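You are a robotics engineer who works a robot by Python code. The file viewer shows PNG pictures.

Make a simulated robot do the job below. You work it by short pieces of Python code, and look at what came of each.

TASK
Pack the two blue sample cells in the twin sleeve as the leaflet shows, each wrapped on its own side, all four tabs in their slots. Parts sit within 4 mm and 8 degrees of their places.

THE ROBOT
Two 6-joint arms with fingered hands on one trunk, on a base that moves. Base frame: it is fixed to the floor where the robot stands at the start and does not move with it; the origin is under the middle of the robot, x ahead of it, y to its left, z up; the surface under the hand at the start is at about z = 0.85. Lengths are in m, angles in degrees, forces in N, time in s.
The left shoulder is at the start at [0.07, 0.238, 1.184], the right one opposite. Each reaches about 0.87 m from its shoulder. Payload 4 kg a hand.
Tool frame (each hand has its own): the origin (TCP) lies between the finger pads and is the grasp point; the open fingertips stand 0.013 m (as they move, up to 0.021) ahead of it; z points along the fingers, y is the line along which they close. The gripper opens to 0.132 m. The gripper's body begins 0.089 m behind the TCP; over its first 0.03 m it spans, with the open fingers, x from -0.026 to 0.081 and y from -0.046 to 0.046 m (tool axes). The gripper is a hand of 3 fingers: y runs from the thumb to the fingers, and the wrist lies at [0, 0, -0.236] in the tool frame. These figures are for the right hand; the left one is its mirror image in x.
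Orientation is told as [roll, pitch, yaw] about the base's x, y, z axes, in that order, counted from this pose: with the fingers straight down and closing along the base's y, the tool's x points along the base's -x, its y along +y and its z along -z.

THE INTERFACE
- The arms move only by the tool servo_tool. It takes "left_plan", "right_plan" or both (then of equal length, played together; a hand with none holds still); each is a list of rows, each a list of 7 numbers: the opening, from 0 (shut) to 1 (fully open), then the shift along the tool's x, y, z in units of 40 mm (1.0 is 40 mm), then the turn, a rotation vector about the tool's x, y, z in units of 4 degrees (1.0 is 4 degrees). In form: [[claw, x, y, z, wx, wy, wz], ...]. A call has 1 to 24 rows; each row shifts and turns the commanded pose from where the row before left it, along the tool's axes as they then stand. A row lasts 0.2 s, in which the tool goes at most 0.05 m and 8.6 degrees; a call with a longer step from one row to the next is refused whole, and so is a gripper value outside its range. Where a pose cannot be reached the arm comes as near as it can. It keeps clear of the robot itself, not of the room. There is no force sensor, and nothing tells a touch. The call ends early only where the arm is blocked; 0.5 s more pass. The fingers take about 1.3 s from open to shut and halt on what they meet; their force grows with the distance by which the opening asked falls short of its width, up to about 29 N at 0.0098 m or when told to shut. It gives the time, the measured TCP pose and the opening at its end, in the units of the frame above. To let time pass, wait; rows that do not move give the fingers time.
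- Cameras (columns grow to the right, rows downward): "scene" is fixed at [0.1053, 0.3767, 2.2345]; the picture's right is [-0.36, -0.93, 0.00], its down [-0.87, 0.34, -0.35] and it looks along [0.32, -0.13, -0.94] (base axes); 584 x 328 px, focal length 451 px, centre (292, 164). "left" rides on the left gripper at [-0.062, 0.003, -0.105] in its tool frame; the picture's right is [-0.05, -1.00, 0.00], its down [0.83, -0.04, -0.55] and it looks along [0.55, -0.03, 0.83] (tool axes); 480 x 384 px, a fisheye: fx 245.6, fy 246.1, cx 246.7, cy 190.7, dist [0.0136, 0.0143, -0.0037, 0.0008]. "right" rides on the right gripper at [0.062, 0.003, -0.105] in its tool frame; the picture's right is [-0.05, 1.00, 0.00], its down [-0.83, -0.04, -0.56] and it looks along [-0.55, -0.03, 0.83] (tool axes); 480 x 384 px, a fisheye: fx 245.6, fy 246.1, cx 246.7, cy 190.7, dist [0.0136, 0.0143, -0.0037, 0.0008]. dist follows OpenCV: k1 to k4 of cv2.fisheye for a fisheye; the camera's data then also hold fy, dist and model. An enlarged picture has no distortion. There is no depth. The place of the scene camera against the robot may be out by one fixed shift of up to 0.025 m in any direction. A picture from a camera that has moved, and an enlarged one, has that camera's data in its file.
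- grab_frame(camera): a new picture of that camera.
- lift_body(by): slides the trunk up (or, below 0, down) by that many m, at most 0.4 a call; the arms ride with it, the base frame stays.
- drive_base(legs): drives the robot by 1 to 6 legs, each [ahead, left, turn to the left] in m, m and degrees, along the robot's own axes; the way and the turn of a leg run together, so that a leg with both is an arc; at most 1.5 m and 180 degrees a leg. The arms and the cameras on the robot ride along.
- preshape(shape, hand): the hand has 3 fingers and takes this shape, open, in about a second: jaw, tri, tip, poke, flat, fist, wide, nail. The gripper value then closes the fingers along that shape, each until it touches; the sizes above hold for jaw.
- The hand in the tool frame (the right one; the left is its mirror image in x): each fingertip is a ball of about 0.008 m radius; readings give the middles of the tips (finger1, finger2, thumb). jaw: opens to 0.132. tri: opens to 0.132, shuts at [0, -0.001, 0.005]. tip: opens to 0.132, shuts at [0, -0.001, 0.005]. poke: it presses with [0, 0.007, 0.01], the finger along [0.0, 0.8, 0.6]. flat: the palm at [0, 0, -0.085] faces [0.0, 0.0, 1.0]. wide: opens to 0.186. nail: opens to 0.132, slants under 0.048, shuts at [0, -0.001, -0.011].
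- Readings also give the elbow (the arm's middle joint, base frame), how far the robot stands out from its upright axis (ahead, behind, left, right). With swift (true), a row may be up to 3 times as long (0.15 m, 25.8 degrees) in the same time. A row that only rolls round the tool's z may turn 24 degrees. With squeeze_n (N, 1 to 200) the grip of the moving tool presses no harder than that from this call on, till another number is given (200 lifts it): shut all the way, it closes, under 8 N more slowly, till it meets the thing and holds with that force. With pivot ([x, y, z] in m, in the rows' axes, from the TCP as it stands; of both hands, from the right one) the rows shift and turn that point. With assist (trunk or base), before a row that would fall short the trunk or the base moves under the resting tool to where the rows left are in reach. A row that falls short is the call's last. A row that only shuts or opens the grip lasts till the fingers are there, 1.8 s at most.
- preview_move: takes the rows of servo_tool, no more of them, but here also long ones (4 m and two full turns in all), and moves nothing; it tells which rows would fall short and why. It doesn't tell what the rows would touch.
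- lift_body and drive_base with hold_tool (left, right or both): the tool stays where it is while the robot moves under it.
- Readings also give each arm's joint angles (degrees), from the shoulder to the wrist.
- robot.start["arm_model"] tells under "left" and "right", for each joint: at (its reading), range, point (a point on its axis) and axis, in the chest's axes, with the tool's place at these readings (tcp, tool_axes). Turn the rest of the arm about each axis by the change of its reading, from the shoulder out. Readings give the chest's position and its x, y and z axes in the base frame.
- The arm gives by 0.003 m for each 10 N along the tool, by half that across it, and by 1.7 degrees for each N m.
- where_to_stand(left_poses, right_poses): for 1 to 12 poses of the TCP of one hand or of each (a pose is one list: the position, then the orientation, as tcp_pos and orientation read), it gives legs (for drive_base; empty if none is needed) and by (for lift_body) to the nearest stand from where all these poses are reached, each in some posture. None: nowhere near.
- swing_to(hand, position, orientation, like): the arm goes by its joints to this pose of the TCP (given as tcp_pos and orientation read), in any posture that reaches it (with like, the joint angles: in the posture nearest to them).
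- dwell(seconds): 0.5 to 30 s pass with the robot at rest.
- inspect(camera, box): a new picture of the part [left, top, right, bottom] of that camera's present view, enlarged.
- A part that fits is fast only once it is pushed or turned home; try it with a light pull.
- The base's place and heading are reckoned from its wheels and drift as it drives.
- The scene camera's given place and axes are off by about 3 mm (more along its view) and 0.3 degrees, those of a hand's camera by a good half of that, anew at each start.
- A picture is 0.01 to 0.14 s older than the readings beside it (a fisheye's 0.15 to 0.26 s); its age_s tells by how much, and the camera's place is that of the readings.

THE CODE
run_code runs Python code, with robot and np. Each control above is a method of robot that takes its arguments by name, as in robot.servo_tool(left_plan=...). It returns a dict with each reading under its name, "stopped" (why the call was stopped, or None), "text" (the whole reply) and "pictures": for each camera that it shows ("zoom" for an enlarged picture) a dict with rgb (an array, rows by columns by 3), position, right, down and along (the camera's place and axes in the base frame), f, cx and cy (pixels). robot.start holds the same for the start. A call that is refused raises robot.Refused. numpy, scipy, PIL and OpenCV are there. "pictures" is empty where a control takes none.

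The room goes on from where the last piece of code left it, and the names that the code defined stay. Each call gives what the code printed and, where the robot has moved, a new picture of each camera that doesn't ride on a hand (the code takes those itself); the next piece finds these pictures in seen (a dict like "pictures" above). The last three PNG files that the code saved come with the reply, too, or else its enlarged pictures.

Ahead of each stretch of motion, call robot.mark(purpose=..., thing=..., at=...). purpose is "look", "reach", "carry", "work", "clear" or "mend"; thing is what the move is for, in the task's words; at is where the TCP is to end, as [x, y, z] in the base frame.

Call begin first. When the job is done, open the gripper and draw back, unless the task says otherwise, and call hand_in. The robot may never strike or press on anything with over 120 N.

Request:
begin()

```text
The code runs in /workdir/runs/start0.
clock: 0.0
left_tcp_pos: [0.4114, 0.361, 1.0831]
left_orientation: [-0.2, 0.1, 0.0]
left_grip_width: 0.132
left_shape: jaw
left_fingertips: [[-0.0116, 0.0739, 0.005], [0.0112, 0.074, 0.005], [-0.0005, -0.0746, 0.0046]]
left_joint angles: [-4.6, 143.1, 0.0, 116.6, -41.5, 64.5, -72.7]
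left_elbow: [0.1184, 0.4311, 1.4386]
right_tcp_pos: [0.6227, -0.0111, 1.179]
right_orientation: [-0.1, 0.1, 0.0]
right_grip_width: 0.1318
right_shape: jaw
right_fingertips: [[0.0119, 0.0736, 0.0052], [-0.0124, 0.0749, 0.0048], [0.0002, -0.0748, 0.0047]]
right_joint angles: [110.7, -20.8, 0.0, 4.3, 7.9, -113.5, -67.3]
right_elbow: [0.3403, -0.1241, 1.321]
trunk travel left (down, up): [-0.629, 0.311]
robot x, y, heading: [-0.0026, 0.0038, 0.1]
stands out: [0.672, 0.235, 0.506, 0.307]
chest position: [0.0035, 0.0006, 1.1827]
chest axes: [[1.0, 0.0, -0.0027], [0.0, 1.0, -0.0013], [0.0027, 0.0013, 1.0]]
at 0 s; pictures: scene
```

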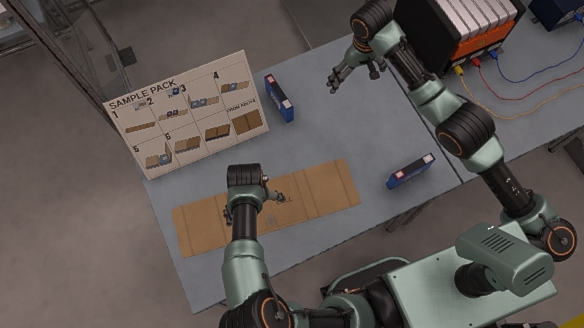

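```python
from PIL import Image
def save(p,name,scale=1):
    im=Image.fromarray(p['rgb'])
    if scale!=1: im=im.resize((im.width*scale,im.height*scale),Image.LANCZOS)
    im.save(name)
r=robot.inspect(camera='scene',box=[95,45,275,185])
print(r['text']); 
z=r['pictures']['zoom']; print(z['rgb'].shape,{k:v for k,v in z.items() if k!='rgb'})
save(z,'leaflet.png')
r=robot.inspect(camera='scene',box=[160,140,380,270]); save(r['pictures']['zoom'],'sleeve.png')
r=robot.grab_frame(camera='left'); save(r['pictures']['left'],'left.png',2)
print(robot.start['arm_model'])
print(robot.start['text'])
```

```text
2.34 times; it has an f, cx and cy of its own
(328, 584, 3) {'position': array([0.1053, 0.3767, 2.2345]), 'right': array([-0.3633, -0.9317,  0.    ]), 'down': array([-0.874 ,  0.3408, -0.3464]), 'along': array([ 0.3227, -0.1258, -0.9381]), 'f': 1055.7, 'cx': 542.7, 'cy': 278.8, 'age_s': 0.086}
{'left': {'at': [-4.58, 143.14, 0.0, 116.61, -41.48, 64.53, -72.7], 'range': [[-66.0, 170.0], [-23.0, 147.0], [0.0, 0.0], [2.0, 144.0], [-164.0, 164.0], [-115.0, 115.0], [-172.0, 172.0]], 'point': [[0.0667, 0.1664, 0.0008], [0.0667, 0.2362, 0.0009], [0.0727, 0.2938, 0.0777], [0.1163, 0.4282, 0.2545], [0.2185, 0.4171, 0.2318], [0.4039, 0.3596, 0.1403], [0.4041, 0.3597, 0.0853]], 'axis': [[0.0, -1.0, -0.0013], [0.997, 0.0001, -0.0771], [0.0, 0.0, 0.0], [-0.0462, 0.8008, -0.5971], [-0.8638, 0.2681, 0.4265], [0.2976, 0.9547, 0.0026], [-0.0045, -0.0013, 1.0]], 'slides': [False, False, False, False, False, False, False], 'tcp': [0.4049, 0.3599, -0.096], 'tool_axes': [[-1.0, 0.0002, -0.0045], [0.0002, 1.0, 0.0013], [0.0045, 0.0013, -1.0]]}, 'right': {'at': [110.7, -20.81, 0.0, 4.35, 7.85, -113.52, -67.27], 'range': [[-66.0, 170.0], [-23.0, 147.0], [0.0, 0.0], [2.0, 144.0], [-164.0, 164.0],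 [-115.0, 115.0], [-172.0, 172.0]], 'point': [[0.0667, -0.1694, 0.0004], [0.0667, -0.2392, 0.0003], [0.1507, -0.205, 0.0324], [0.3361, -0.1254, 0.1351], [0.4339, -0.0889, 0.1487], [0.6149, -0.013, 0.2352], [0.6152, -0.0129, 0.1802]], 'axis': [[0.0, -1.0, -0.0013], [0.3561, 0.0012, -0.9345], [0.0, 0.0, 0.0], [0.332, -0.9349, 0.1253], [0.844, 0.3538, 0.4031], [0.3865, -0.9223, 0.0003], [0.0041, 0.0014, -1.0]], 'slides': [False, False, False, False, False, False, False], 'tcp': [0.6159, -0.0127, -0.0012], 'tool_axes': [[-1.0, 0.0, -0.0041], [0.0, 1.0, 0.0014], [0.0041, 0.0014, -1.0]]}}
clock: 0.0
left_tcp_pos: [0.4114, 0.361, 1.0831]
left_orientation: [-0.2, 0.1, 0.0]
left_grip_width: 0.132
left_shape: jaw
left_fingertips: [[-0.0116, 0.0739, 0.005], [0.0112, 0.074, 0.005], [-0.0005, -0.0746, 0.0046]]
left_joint angles: [-4.6, 143.1, 0.0, 116.6, -41.5, 64.5, -72.7]
left_elbow: [0.1184, 0.4311, 1.4386]
right_tcp_pos: [0.6227, -0.0111, 1.179]
right_orientation: [-0.1, 0.1, 0.0]
right_grip_width: 0.1318
right_shape: jaw
right_fingertips: [[0.0119, 0.0736, 0.0052], [-0.0124, 0.0749, 0.0048], [0.0002, -0.0748, 0.0047]]
right_joint angles: [110.7, -20.8, 0.0, 4.3, 7.9, -113.5, -67.3]
right_elbow: [0.3403, -0.1241, 1.321]
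trunk travel left (down, up): [-0.629, 0.311]
robot x, y, heading: [-0.0026, 0.0038, 0.1]
stands out: [0.672, 0.235, 0.506, 0.307]
chest position: [0.0035, 0.0006, 1.1827]
chest axes: [[1.0, 0.0, -0.0027], [0.0, 1.0, -0.0013], [0.0027, 0.0013, 1.0]]
at 0 s; pictures: leaflet.png, sleeve.png, left.png
```

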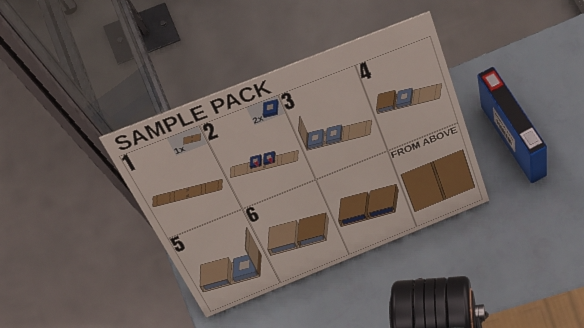

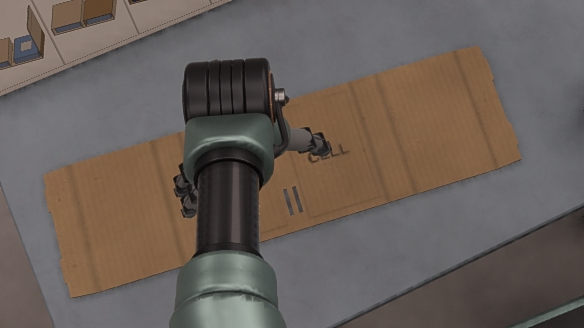

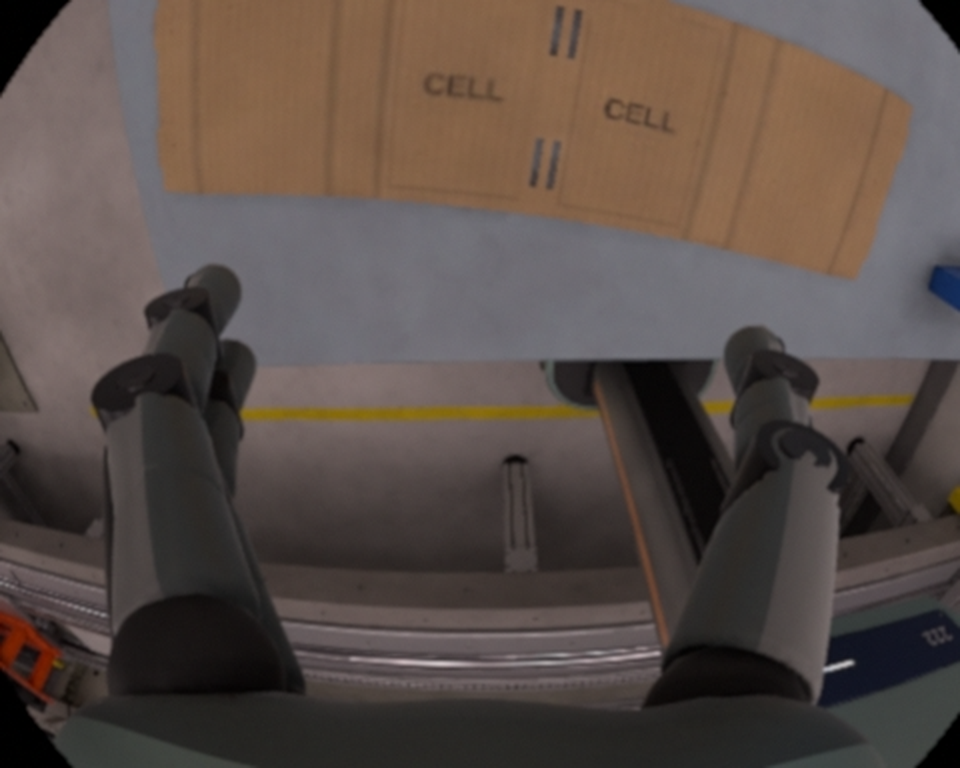

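```python
import cv2
def zoom(cam,box,name=None,scale=2):
    r=robot.inspect(camera=cam,box=box); z=r['pictures']['zoom']
    if name: save(z,name,scale)
    return z
z=zoom('scene',[105,85,195,140],'a.png')
z=zoom('scene',[170,60,260,115],'b.png')
z=zoom('scene',[130,125,220,180],'c.png')
```

```text
at 0 s; pictures: a.png, b.png, c.png
```

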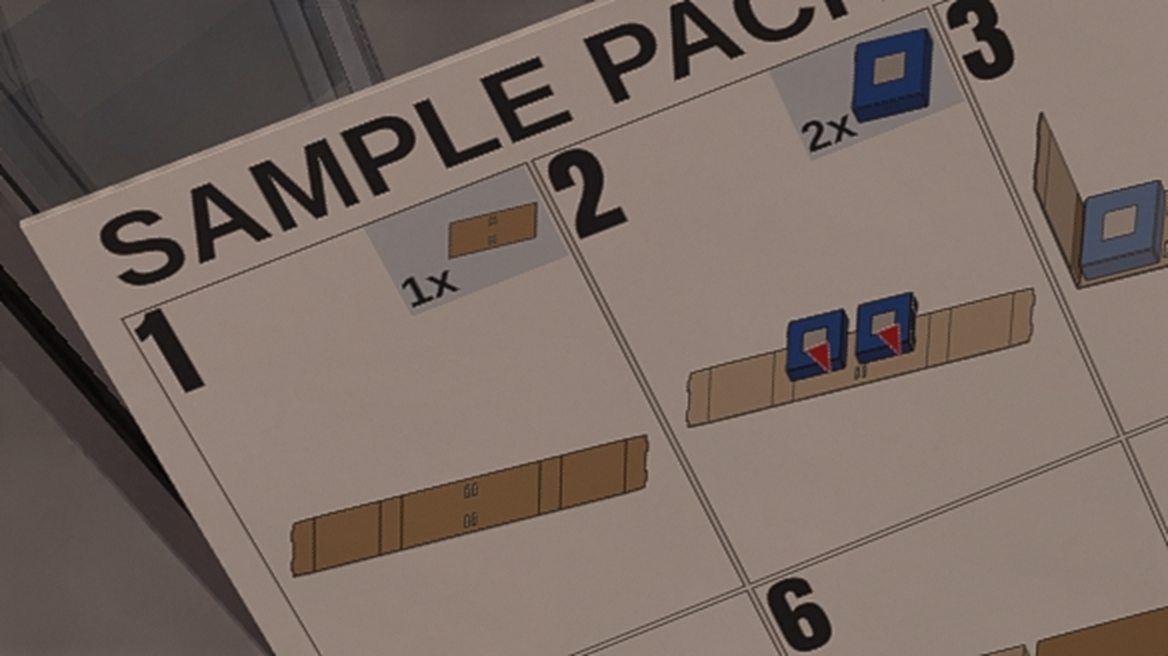

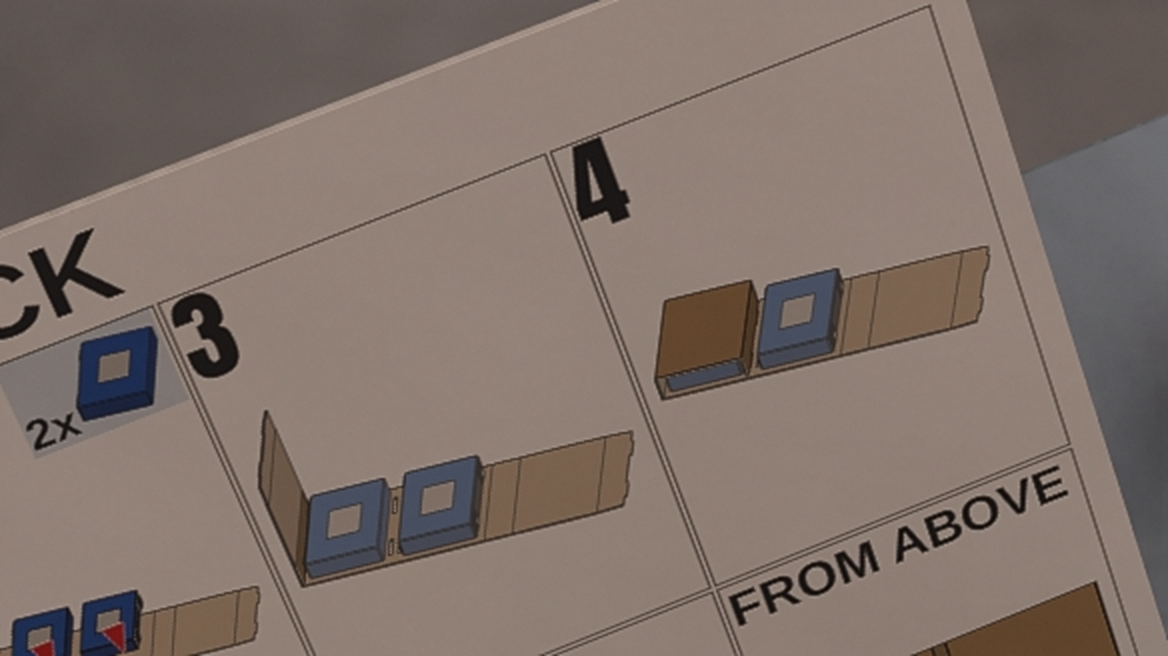

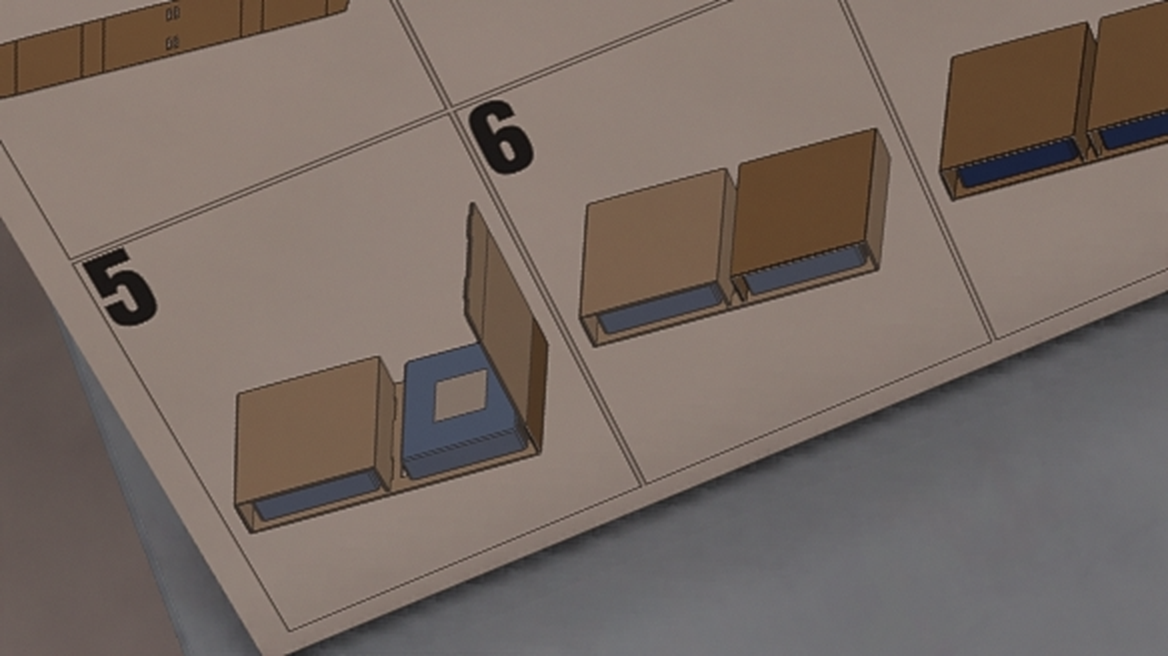

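```python
z=zoom('scene',[185,100,275,155],'a.png')
z=zoom('scene',[235,70,325,125],'b.png')
z=zoom('scene',[365,143,455,198],'c.png')
```

```text
at 0 s; pictures: a.png, b.png, c.png
```

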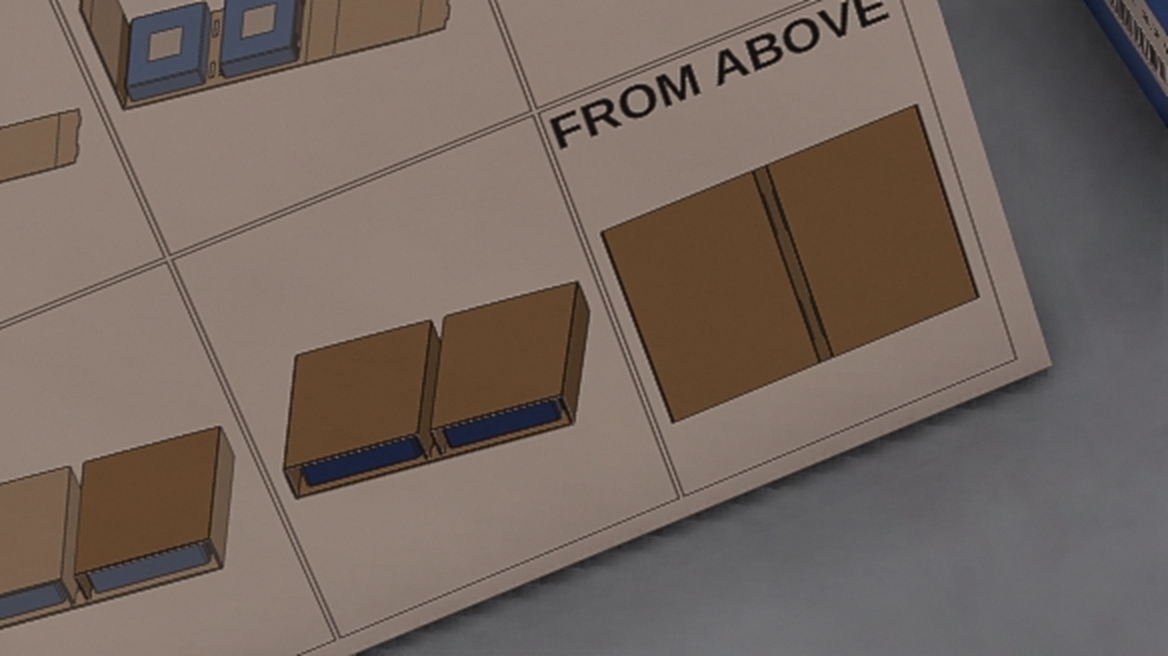

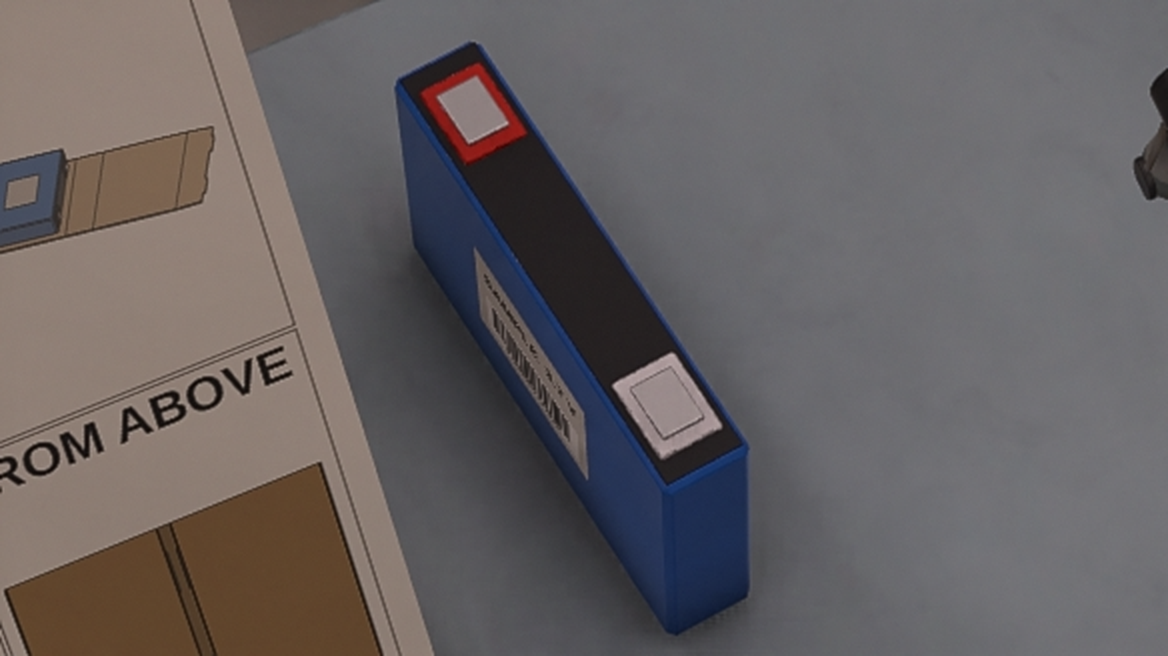

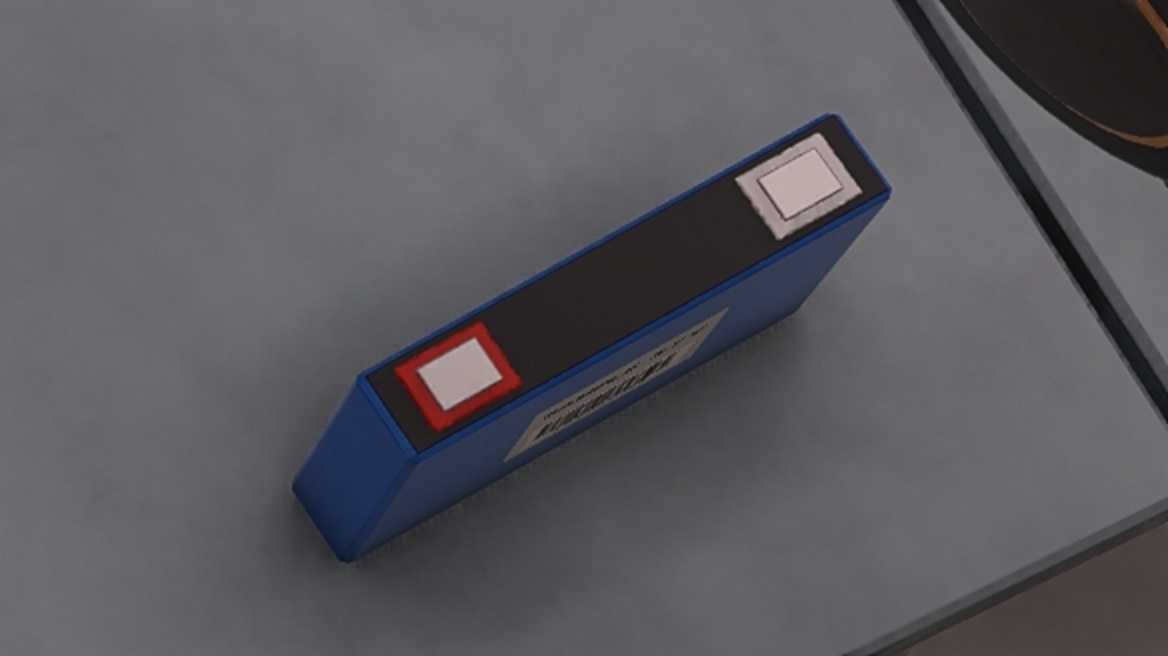

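```python
z=zoom('scene',[155,100,190,122],'a.png')
z=zoom('scene',[186,90,221,112],'b.png')
z=zoom('scene',[216,76,251,98],'c.png')
print(z['f'],z['rgb'].shape)
```

```text
6717.8 (328, 584, 3)
at 0 s; pictures: a.png, b.png, c.png
```

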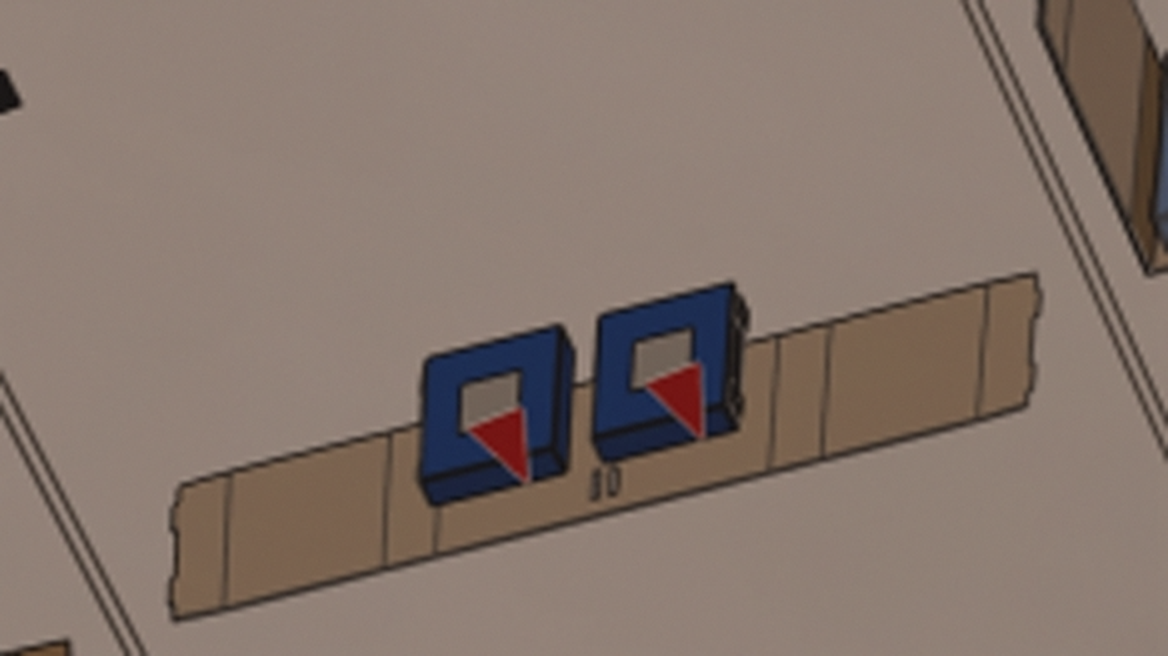

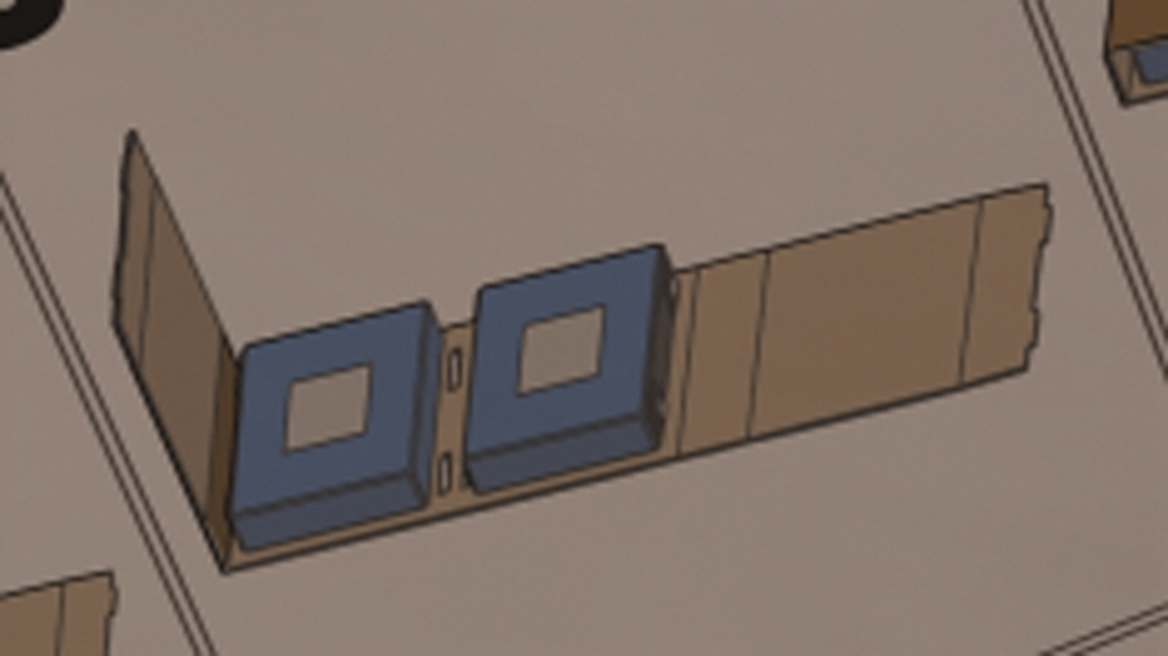

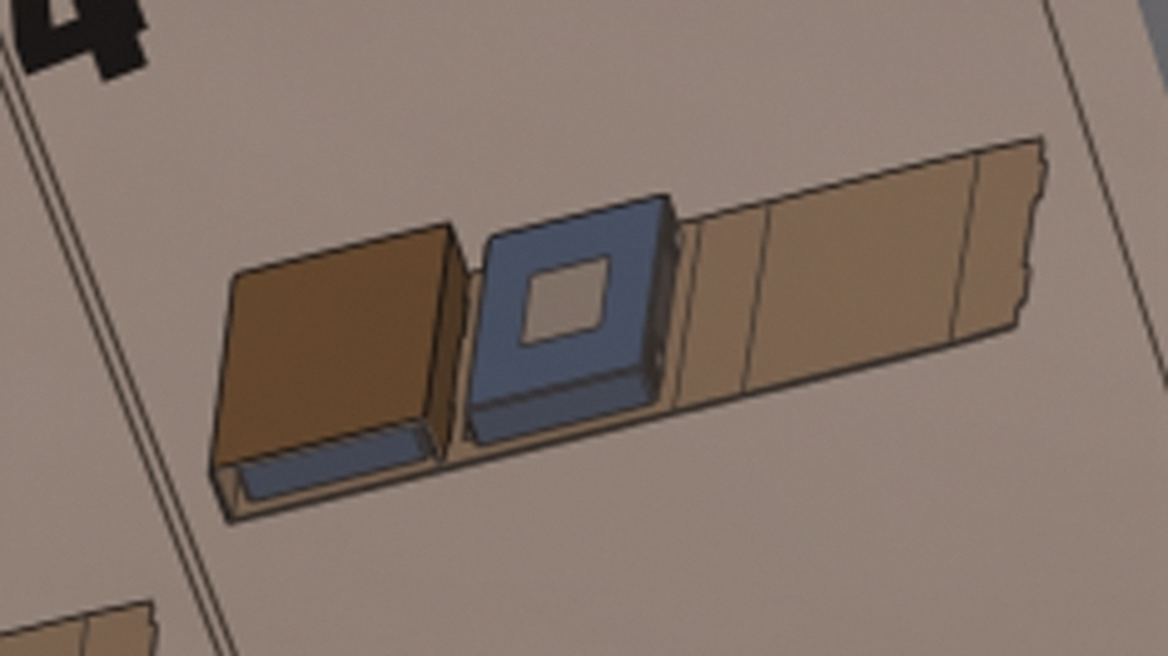

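```python
z=zoom('scene',[142,141,182,169],'a.png')
z=zoom('scene',[200,119,235,143],'b.png')
z=zoom('scene',[164,84,184,100],'c.png')
```

```text
at 0 s; pictures: a.png, b.png, c.png
```

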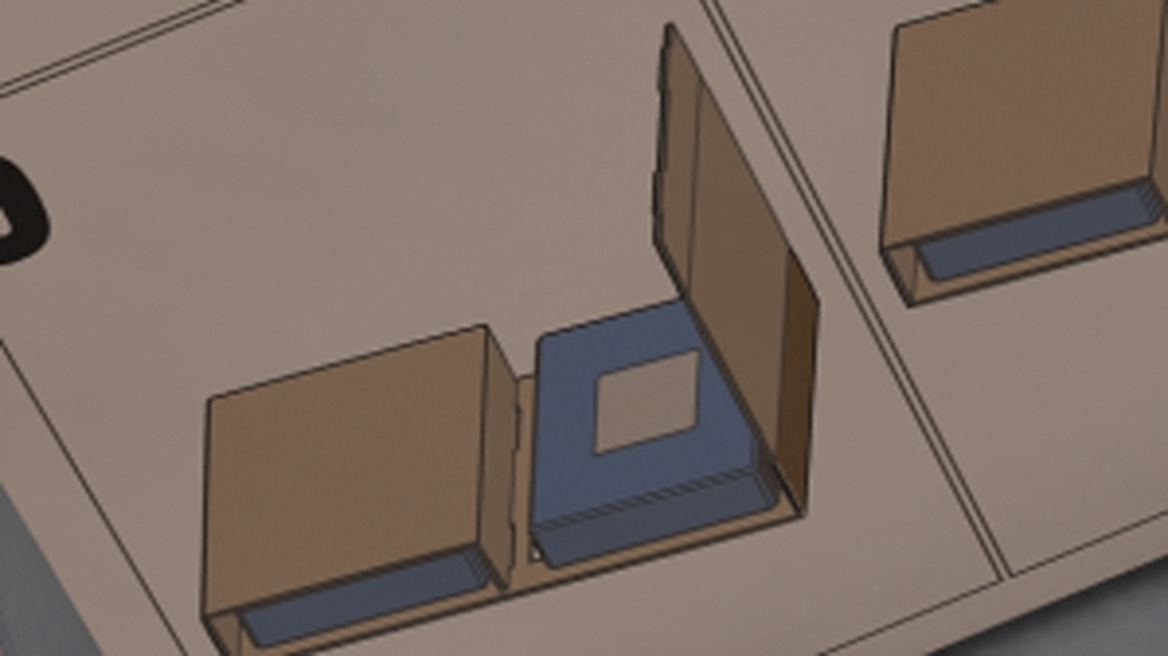

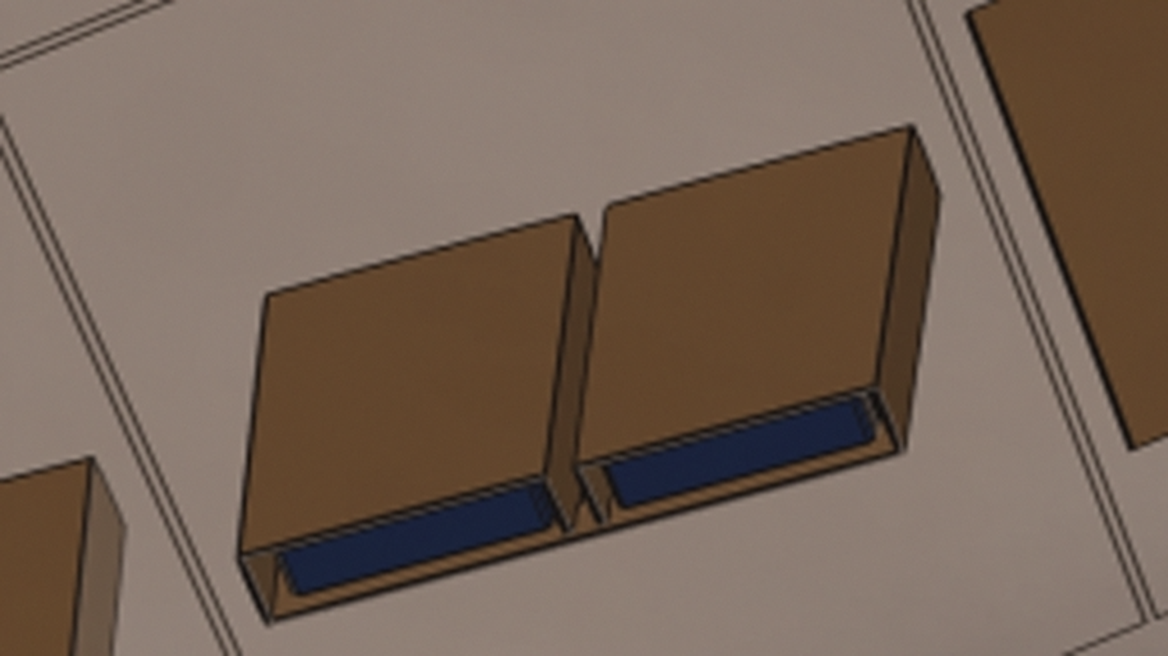

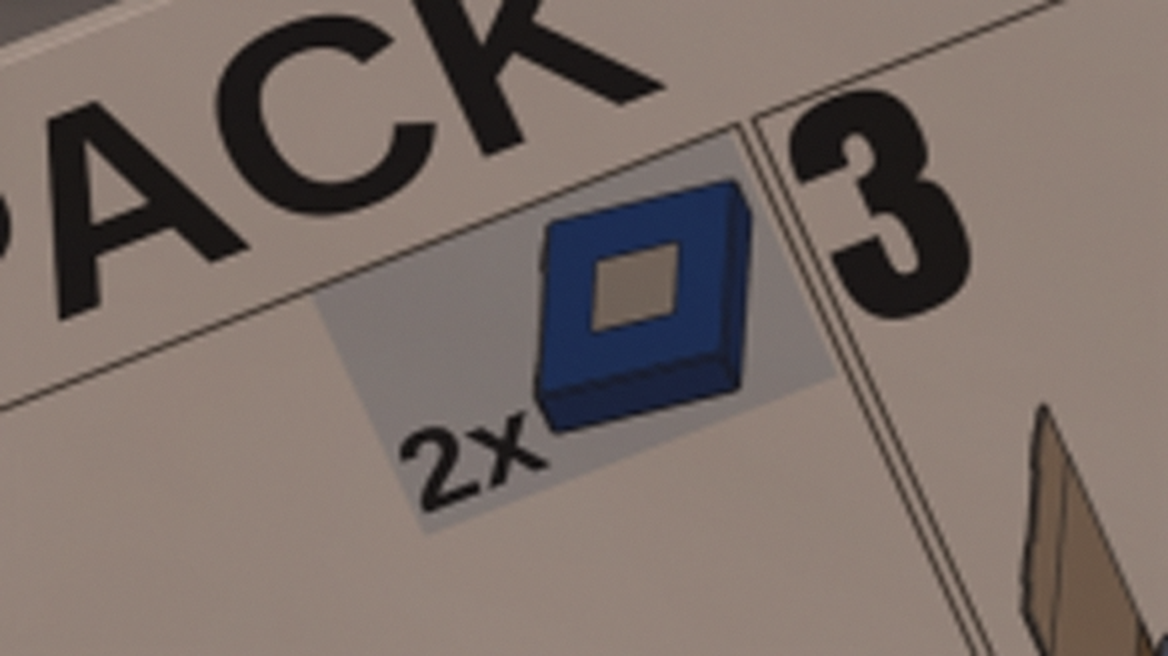

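```python
rl=robot.grab_frame(camera='left')['pictures']['left']
rr=robot.grab_frame(camera='right')['pictures']['right']
print({k:v for k,v in rl.items() if k!='rgb'})
print({k:v for k,v in rr.items() if k!='rgb'})
save(rr,'right.png',2)
zl1=zoom('left',[60,0,300,130],'a.png')
zl2=zoom('left',[240,0,480,170],'b.png')
print({k:v for k,v in zl1.items() if k!='rgb'},zl1['rgb'].shape)
S0=robot.grab_frame(camera='scene')['pictures']['scene']
print({k:v for k,v in S0.items() if k!='rgb'})
```

```text
{'position': array([0.4719, 0.365 , 1.19  ]), 'right': array([ 5.140e-02, -9.987e-01,  6.000e-04]), 'down': array([-0.831 , -0.0425,  0.5548]), 'along': array([-0.554, -0.029, -0.832]), 'f': 245.6, 'cx': 246.7, 'cy': 190.7, 'fy': 246.1, 'dist': array([ 0.0136,  0.0143, -0.0037,  0.0008]), 'model': 'fisheye', 'age_s': 0.195}
{'position': array([ 0.5616, -0.0063,  1.2833]), 'right': array([ 5.070e-02,  9.987e-01, -4.000e-04]), 'down': array([ 0.8324, -0.0421,  0.5526]), 'along': array([ 0.5519, -0.0284, -0.8335]), 'f': 245.6, 'cx': 246.7, 'cy': 190.7, 'fy': 246.1, 'dist': array([ 0.0136,  0.0143, -0.0037,  0.0008]), 'model': 'fisheye', 'age_s': 0.242}
{'position': array([0.4719, 0.365 , 1.19  ]), 'right': array([ 5.140e-02, -9.987e-01,  6.000e-04]), 'down': array([-0.831 , -0.0425,  0.5548]), 'along': array([-0.554, -0.029, -0.832]), 'f': 318.0, 'cx': 392.6, 'cy': 480.6, 'age_s': 0.195} (480, 480, 3)
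{'position': array([0.1053, 0.3767, 2.2345]), 'right': array([-0.3633, -0.9317,  0.    ]), 'down': array([-0.874 ,  0.3408, -0.3464]), 'along': array([ 0.3227, -0.1258, -0.9381]), 'f': 450.6, 'cx': 292.0, 'cy': 164.0, 'age_s': 0.086}
at 0 s; pictures: right.png, a.png, b.png
```

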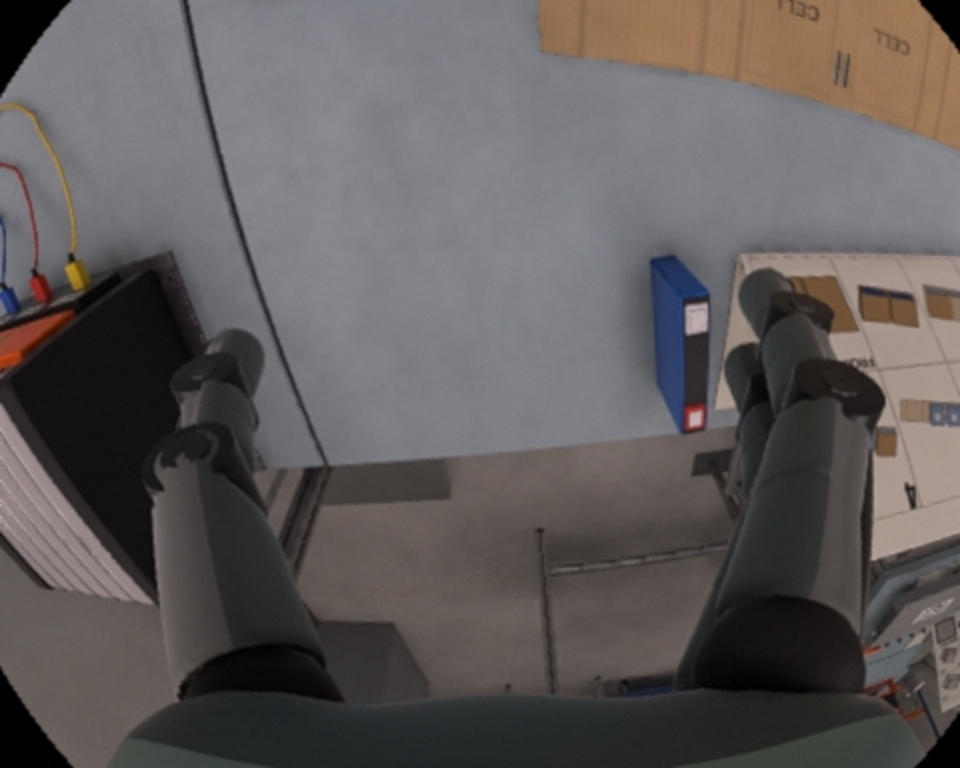

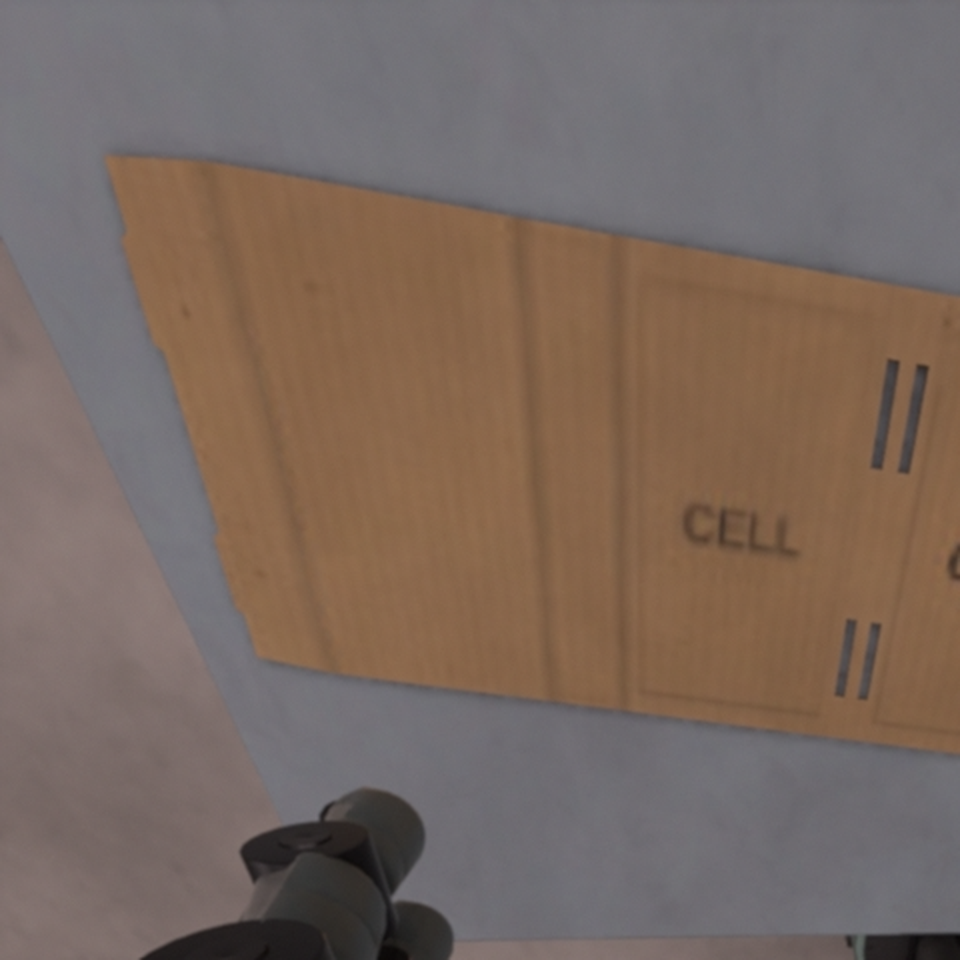

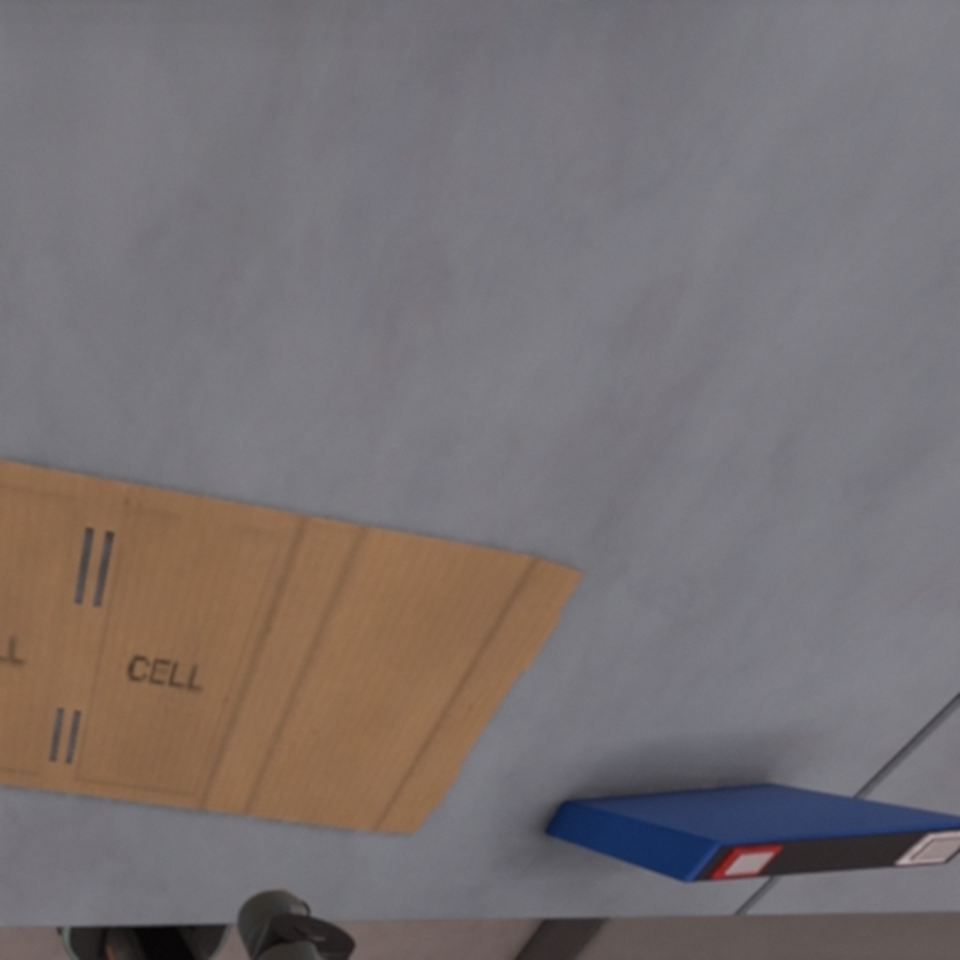

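```python
from scipy.spatial.transform import Rotation as Rot
from scipy.optimize import least_squares
np.set_printoptions(precision=4,suppress=True,linewidth=150)
def camR(p): return np.array([p['right'],p['down'],p['along']],float)
def proj(p,X):
    X=np.asarray(X,float); c=(X-p['position'])@camR(p).T
    if p.get('model')=='fisheye':
        r=np.hypot(c[...,0],c[...,1]); th=np.arctan2(r,c[...,2]); k=p['dist']
        td=th*(1+k[0]*th**2+k[1]*th**4+k[2]*th**6+k[3]*th**8); s=td/np.maximum(r,1e-9)
        return np.stack([p['cx']+p['f']*c[...,0]*s,p['cy']+p['fy']*c[...,1]*s],-1)
    return np.stack([p['cx']+p['f']*c[...,0]/c[...,2],p['cy']+p['f']*c[...,1]/c[...,2]],-1)
def ray(p,u,v):
    x=(u-p['cx'])/p['f']; y=(v-p['cy'])/p.get('fy',p['f'])
    if p.get('model')=='fisheye':
        td=np.hypot(x,y); k=p['dist']; th=td
        for i in range(20): th=td/(1+k[0]*th**2+k[1]*th**4+k[2]*th**6+k[3]*th**8)
        d=np.array([x/td*np.sin(th),y/td*np.sin(th),np.cos(th)])
    else: d=np.array([x,y,1.]); d/=np.linalg.norm(d)
    return d@camR(p)
def onz(p,u,v,z):
    d=ray(p,u,v); return p['position']+d*(z-p['position'][2])/d[2]
def tri(obs):
    A=np.zeros((3,3));b=np.zeros(3)
    for p,u,v in obs:
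        d=ray(p,u,v); M=np.eye(3)-np.outer(d,d); A+=M; b+=M@p['position']
    X=np.linalg.solve(A,b)
    return X,[float(np.linalg.norm(np.cross(ray(p,u,v),X-p['position']))) for p,u,v in obs]
def ortho(p,z,xr,yr,res=0.0005,grid=0.05):
    xs=np.arange(xr[1],xr[0],-res); ys=np.arange(yr[1],yr[0],-res)
    X,Y=np.meshgrid(xs,ys,indexing='ij'); P=np.stack([X,Y,np.full_like(X,z)],-1)
    uv=proj(p,P).astype(np.float32)-0.5
    im=cv2.remap(p['rgb'],uv[...,0],uv[...,1],cv2.INTER_CUBIC)
    if grid:
        for x in np.arange(np.ceil(xr[0]/grid)*grid,xr[1],grid):
            i=int(round((xr[1]-x)/res)); cv2.line(im,(0,i),(12,i),(255,255,0),1); cv2.putText(im,'%.2f'%x,(14,i+4),0,0.4,(255,255,0),1)
        for y in np.arange(np.ceil(yr[0]/grid)*grid,yr[1],grid):
            j=int(round((yr[1]-y)/res)); cv2.line(im,(j,0),(j,12),(255,255,0),1); cv2.putText(im,'%.2f'%y,(j-14,24),0,0.4,(255,255,0),1)
    return im
zr1=zoom('right',[250,0,480,130],'a.png')
zr2=zoom('right',[300,110,400,230],'b.png')
zs=zoom('scene',[160,140,380,270])
a=ortho(rl,0.85,(0.25,0.55),(0.0,0.72),0.0006); b=ortho(zs,0.85,(0.25,0.55),(0.0,0.72),0.0006); c=ortho(zr1,0.85,(0.25,0.55),(0.0,0.72),0.0006)
Image.fromarray(np.vstack([a,b,c])).save('c.png')
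```

```text
at 0 s; pictures: a.png, b.png, c.png
```

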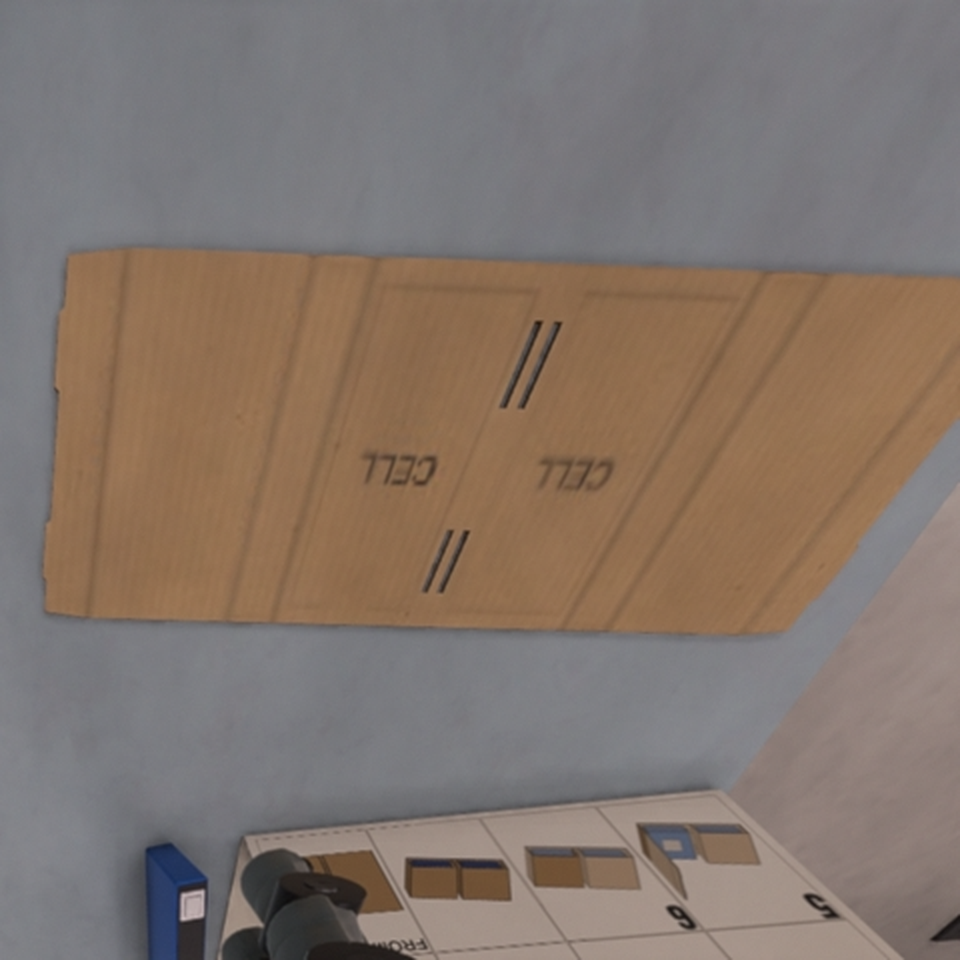

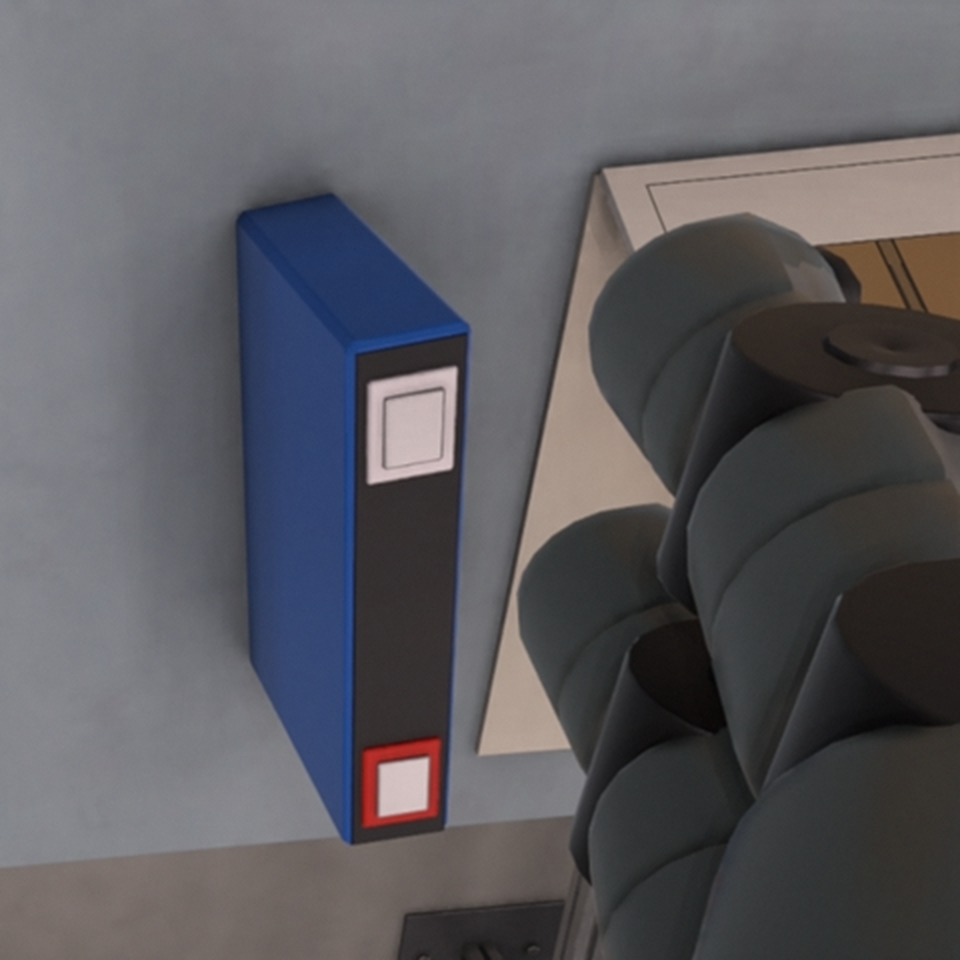

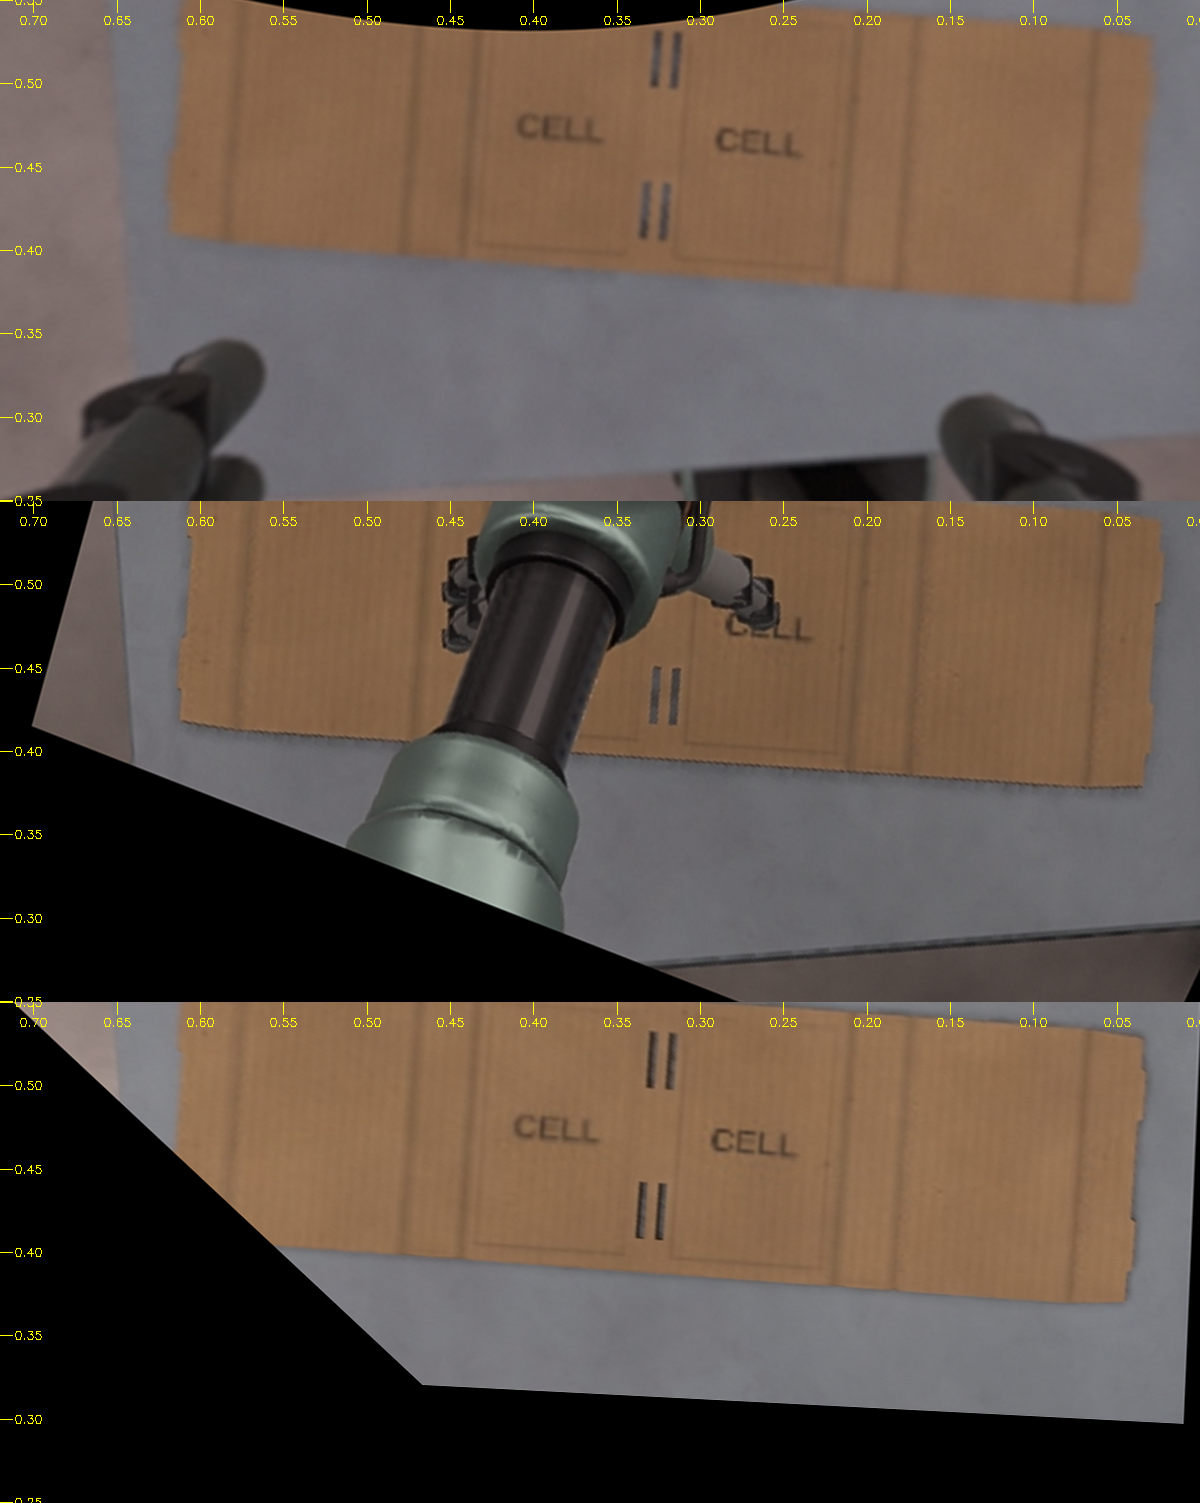

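```python
def zoom_at(cam,X,half,name=None,scale=2,base=None):
    p=base if base is not None else robot.grab_frame(camera=cam)['pictures'][cam]
    u,v=proj(p,X); H,W=p['rgb'].shape[:2]
    hw=half; hh=half*(H/W if cam=='scene' else 1)
    box=[float(max(0,u-hw)),float(max(0,v-hh)),float(min(W,u+hw)),float(min(H,v+hh))]
    return zoom(cam,[int(round(b)) for b in box],name,scale)
Lc=zoom('left',[230,0,330,110],'a.png')
Rc=zoom('right',[380,0,460,60],'b.png')
Sc=zoom_at('scene',[0.44,0.30,0.85],45,'c.png')
```

```text
at 0 s; pictures: a.png, b.png, c.png
```

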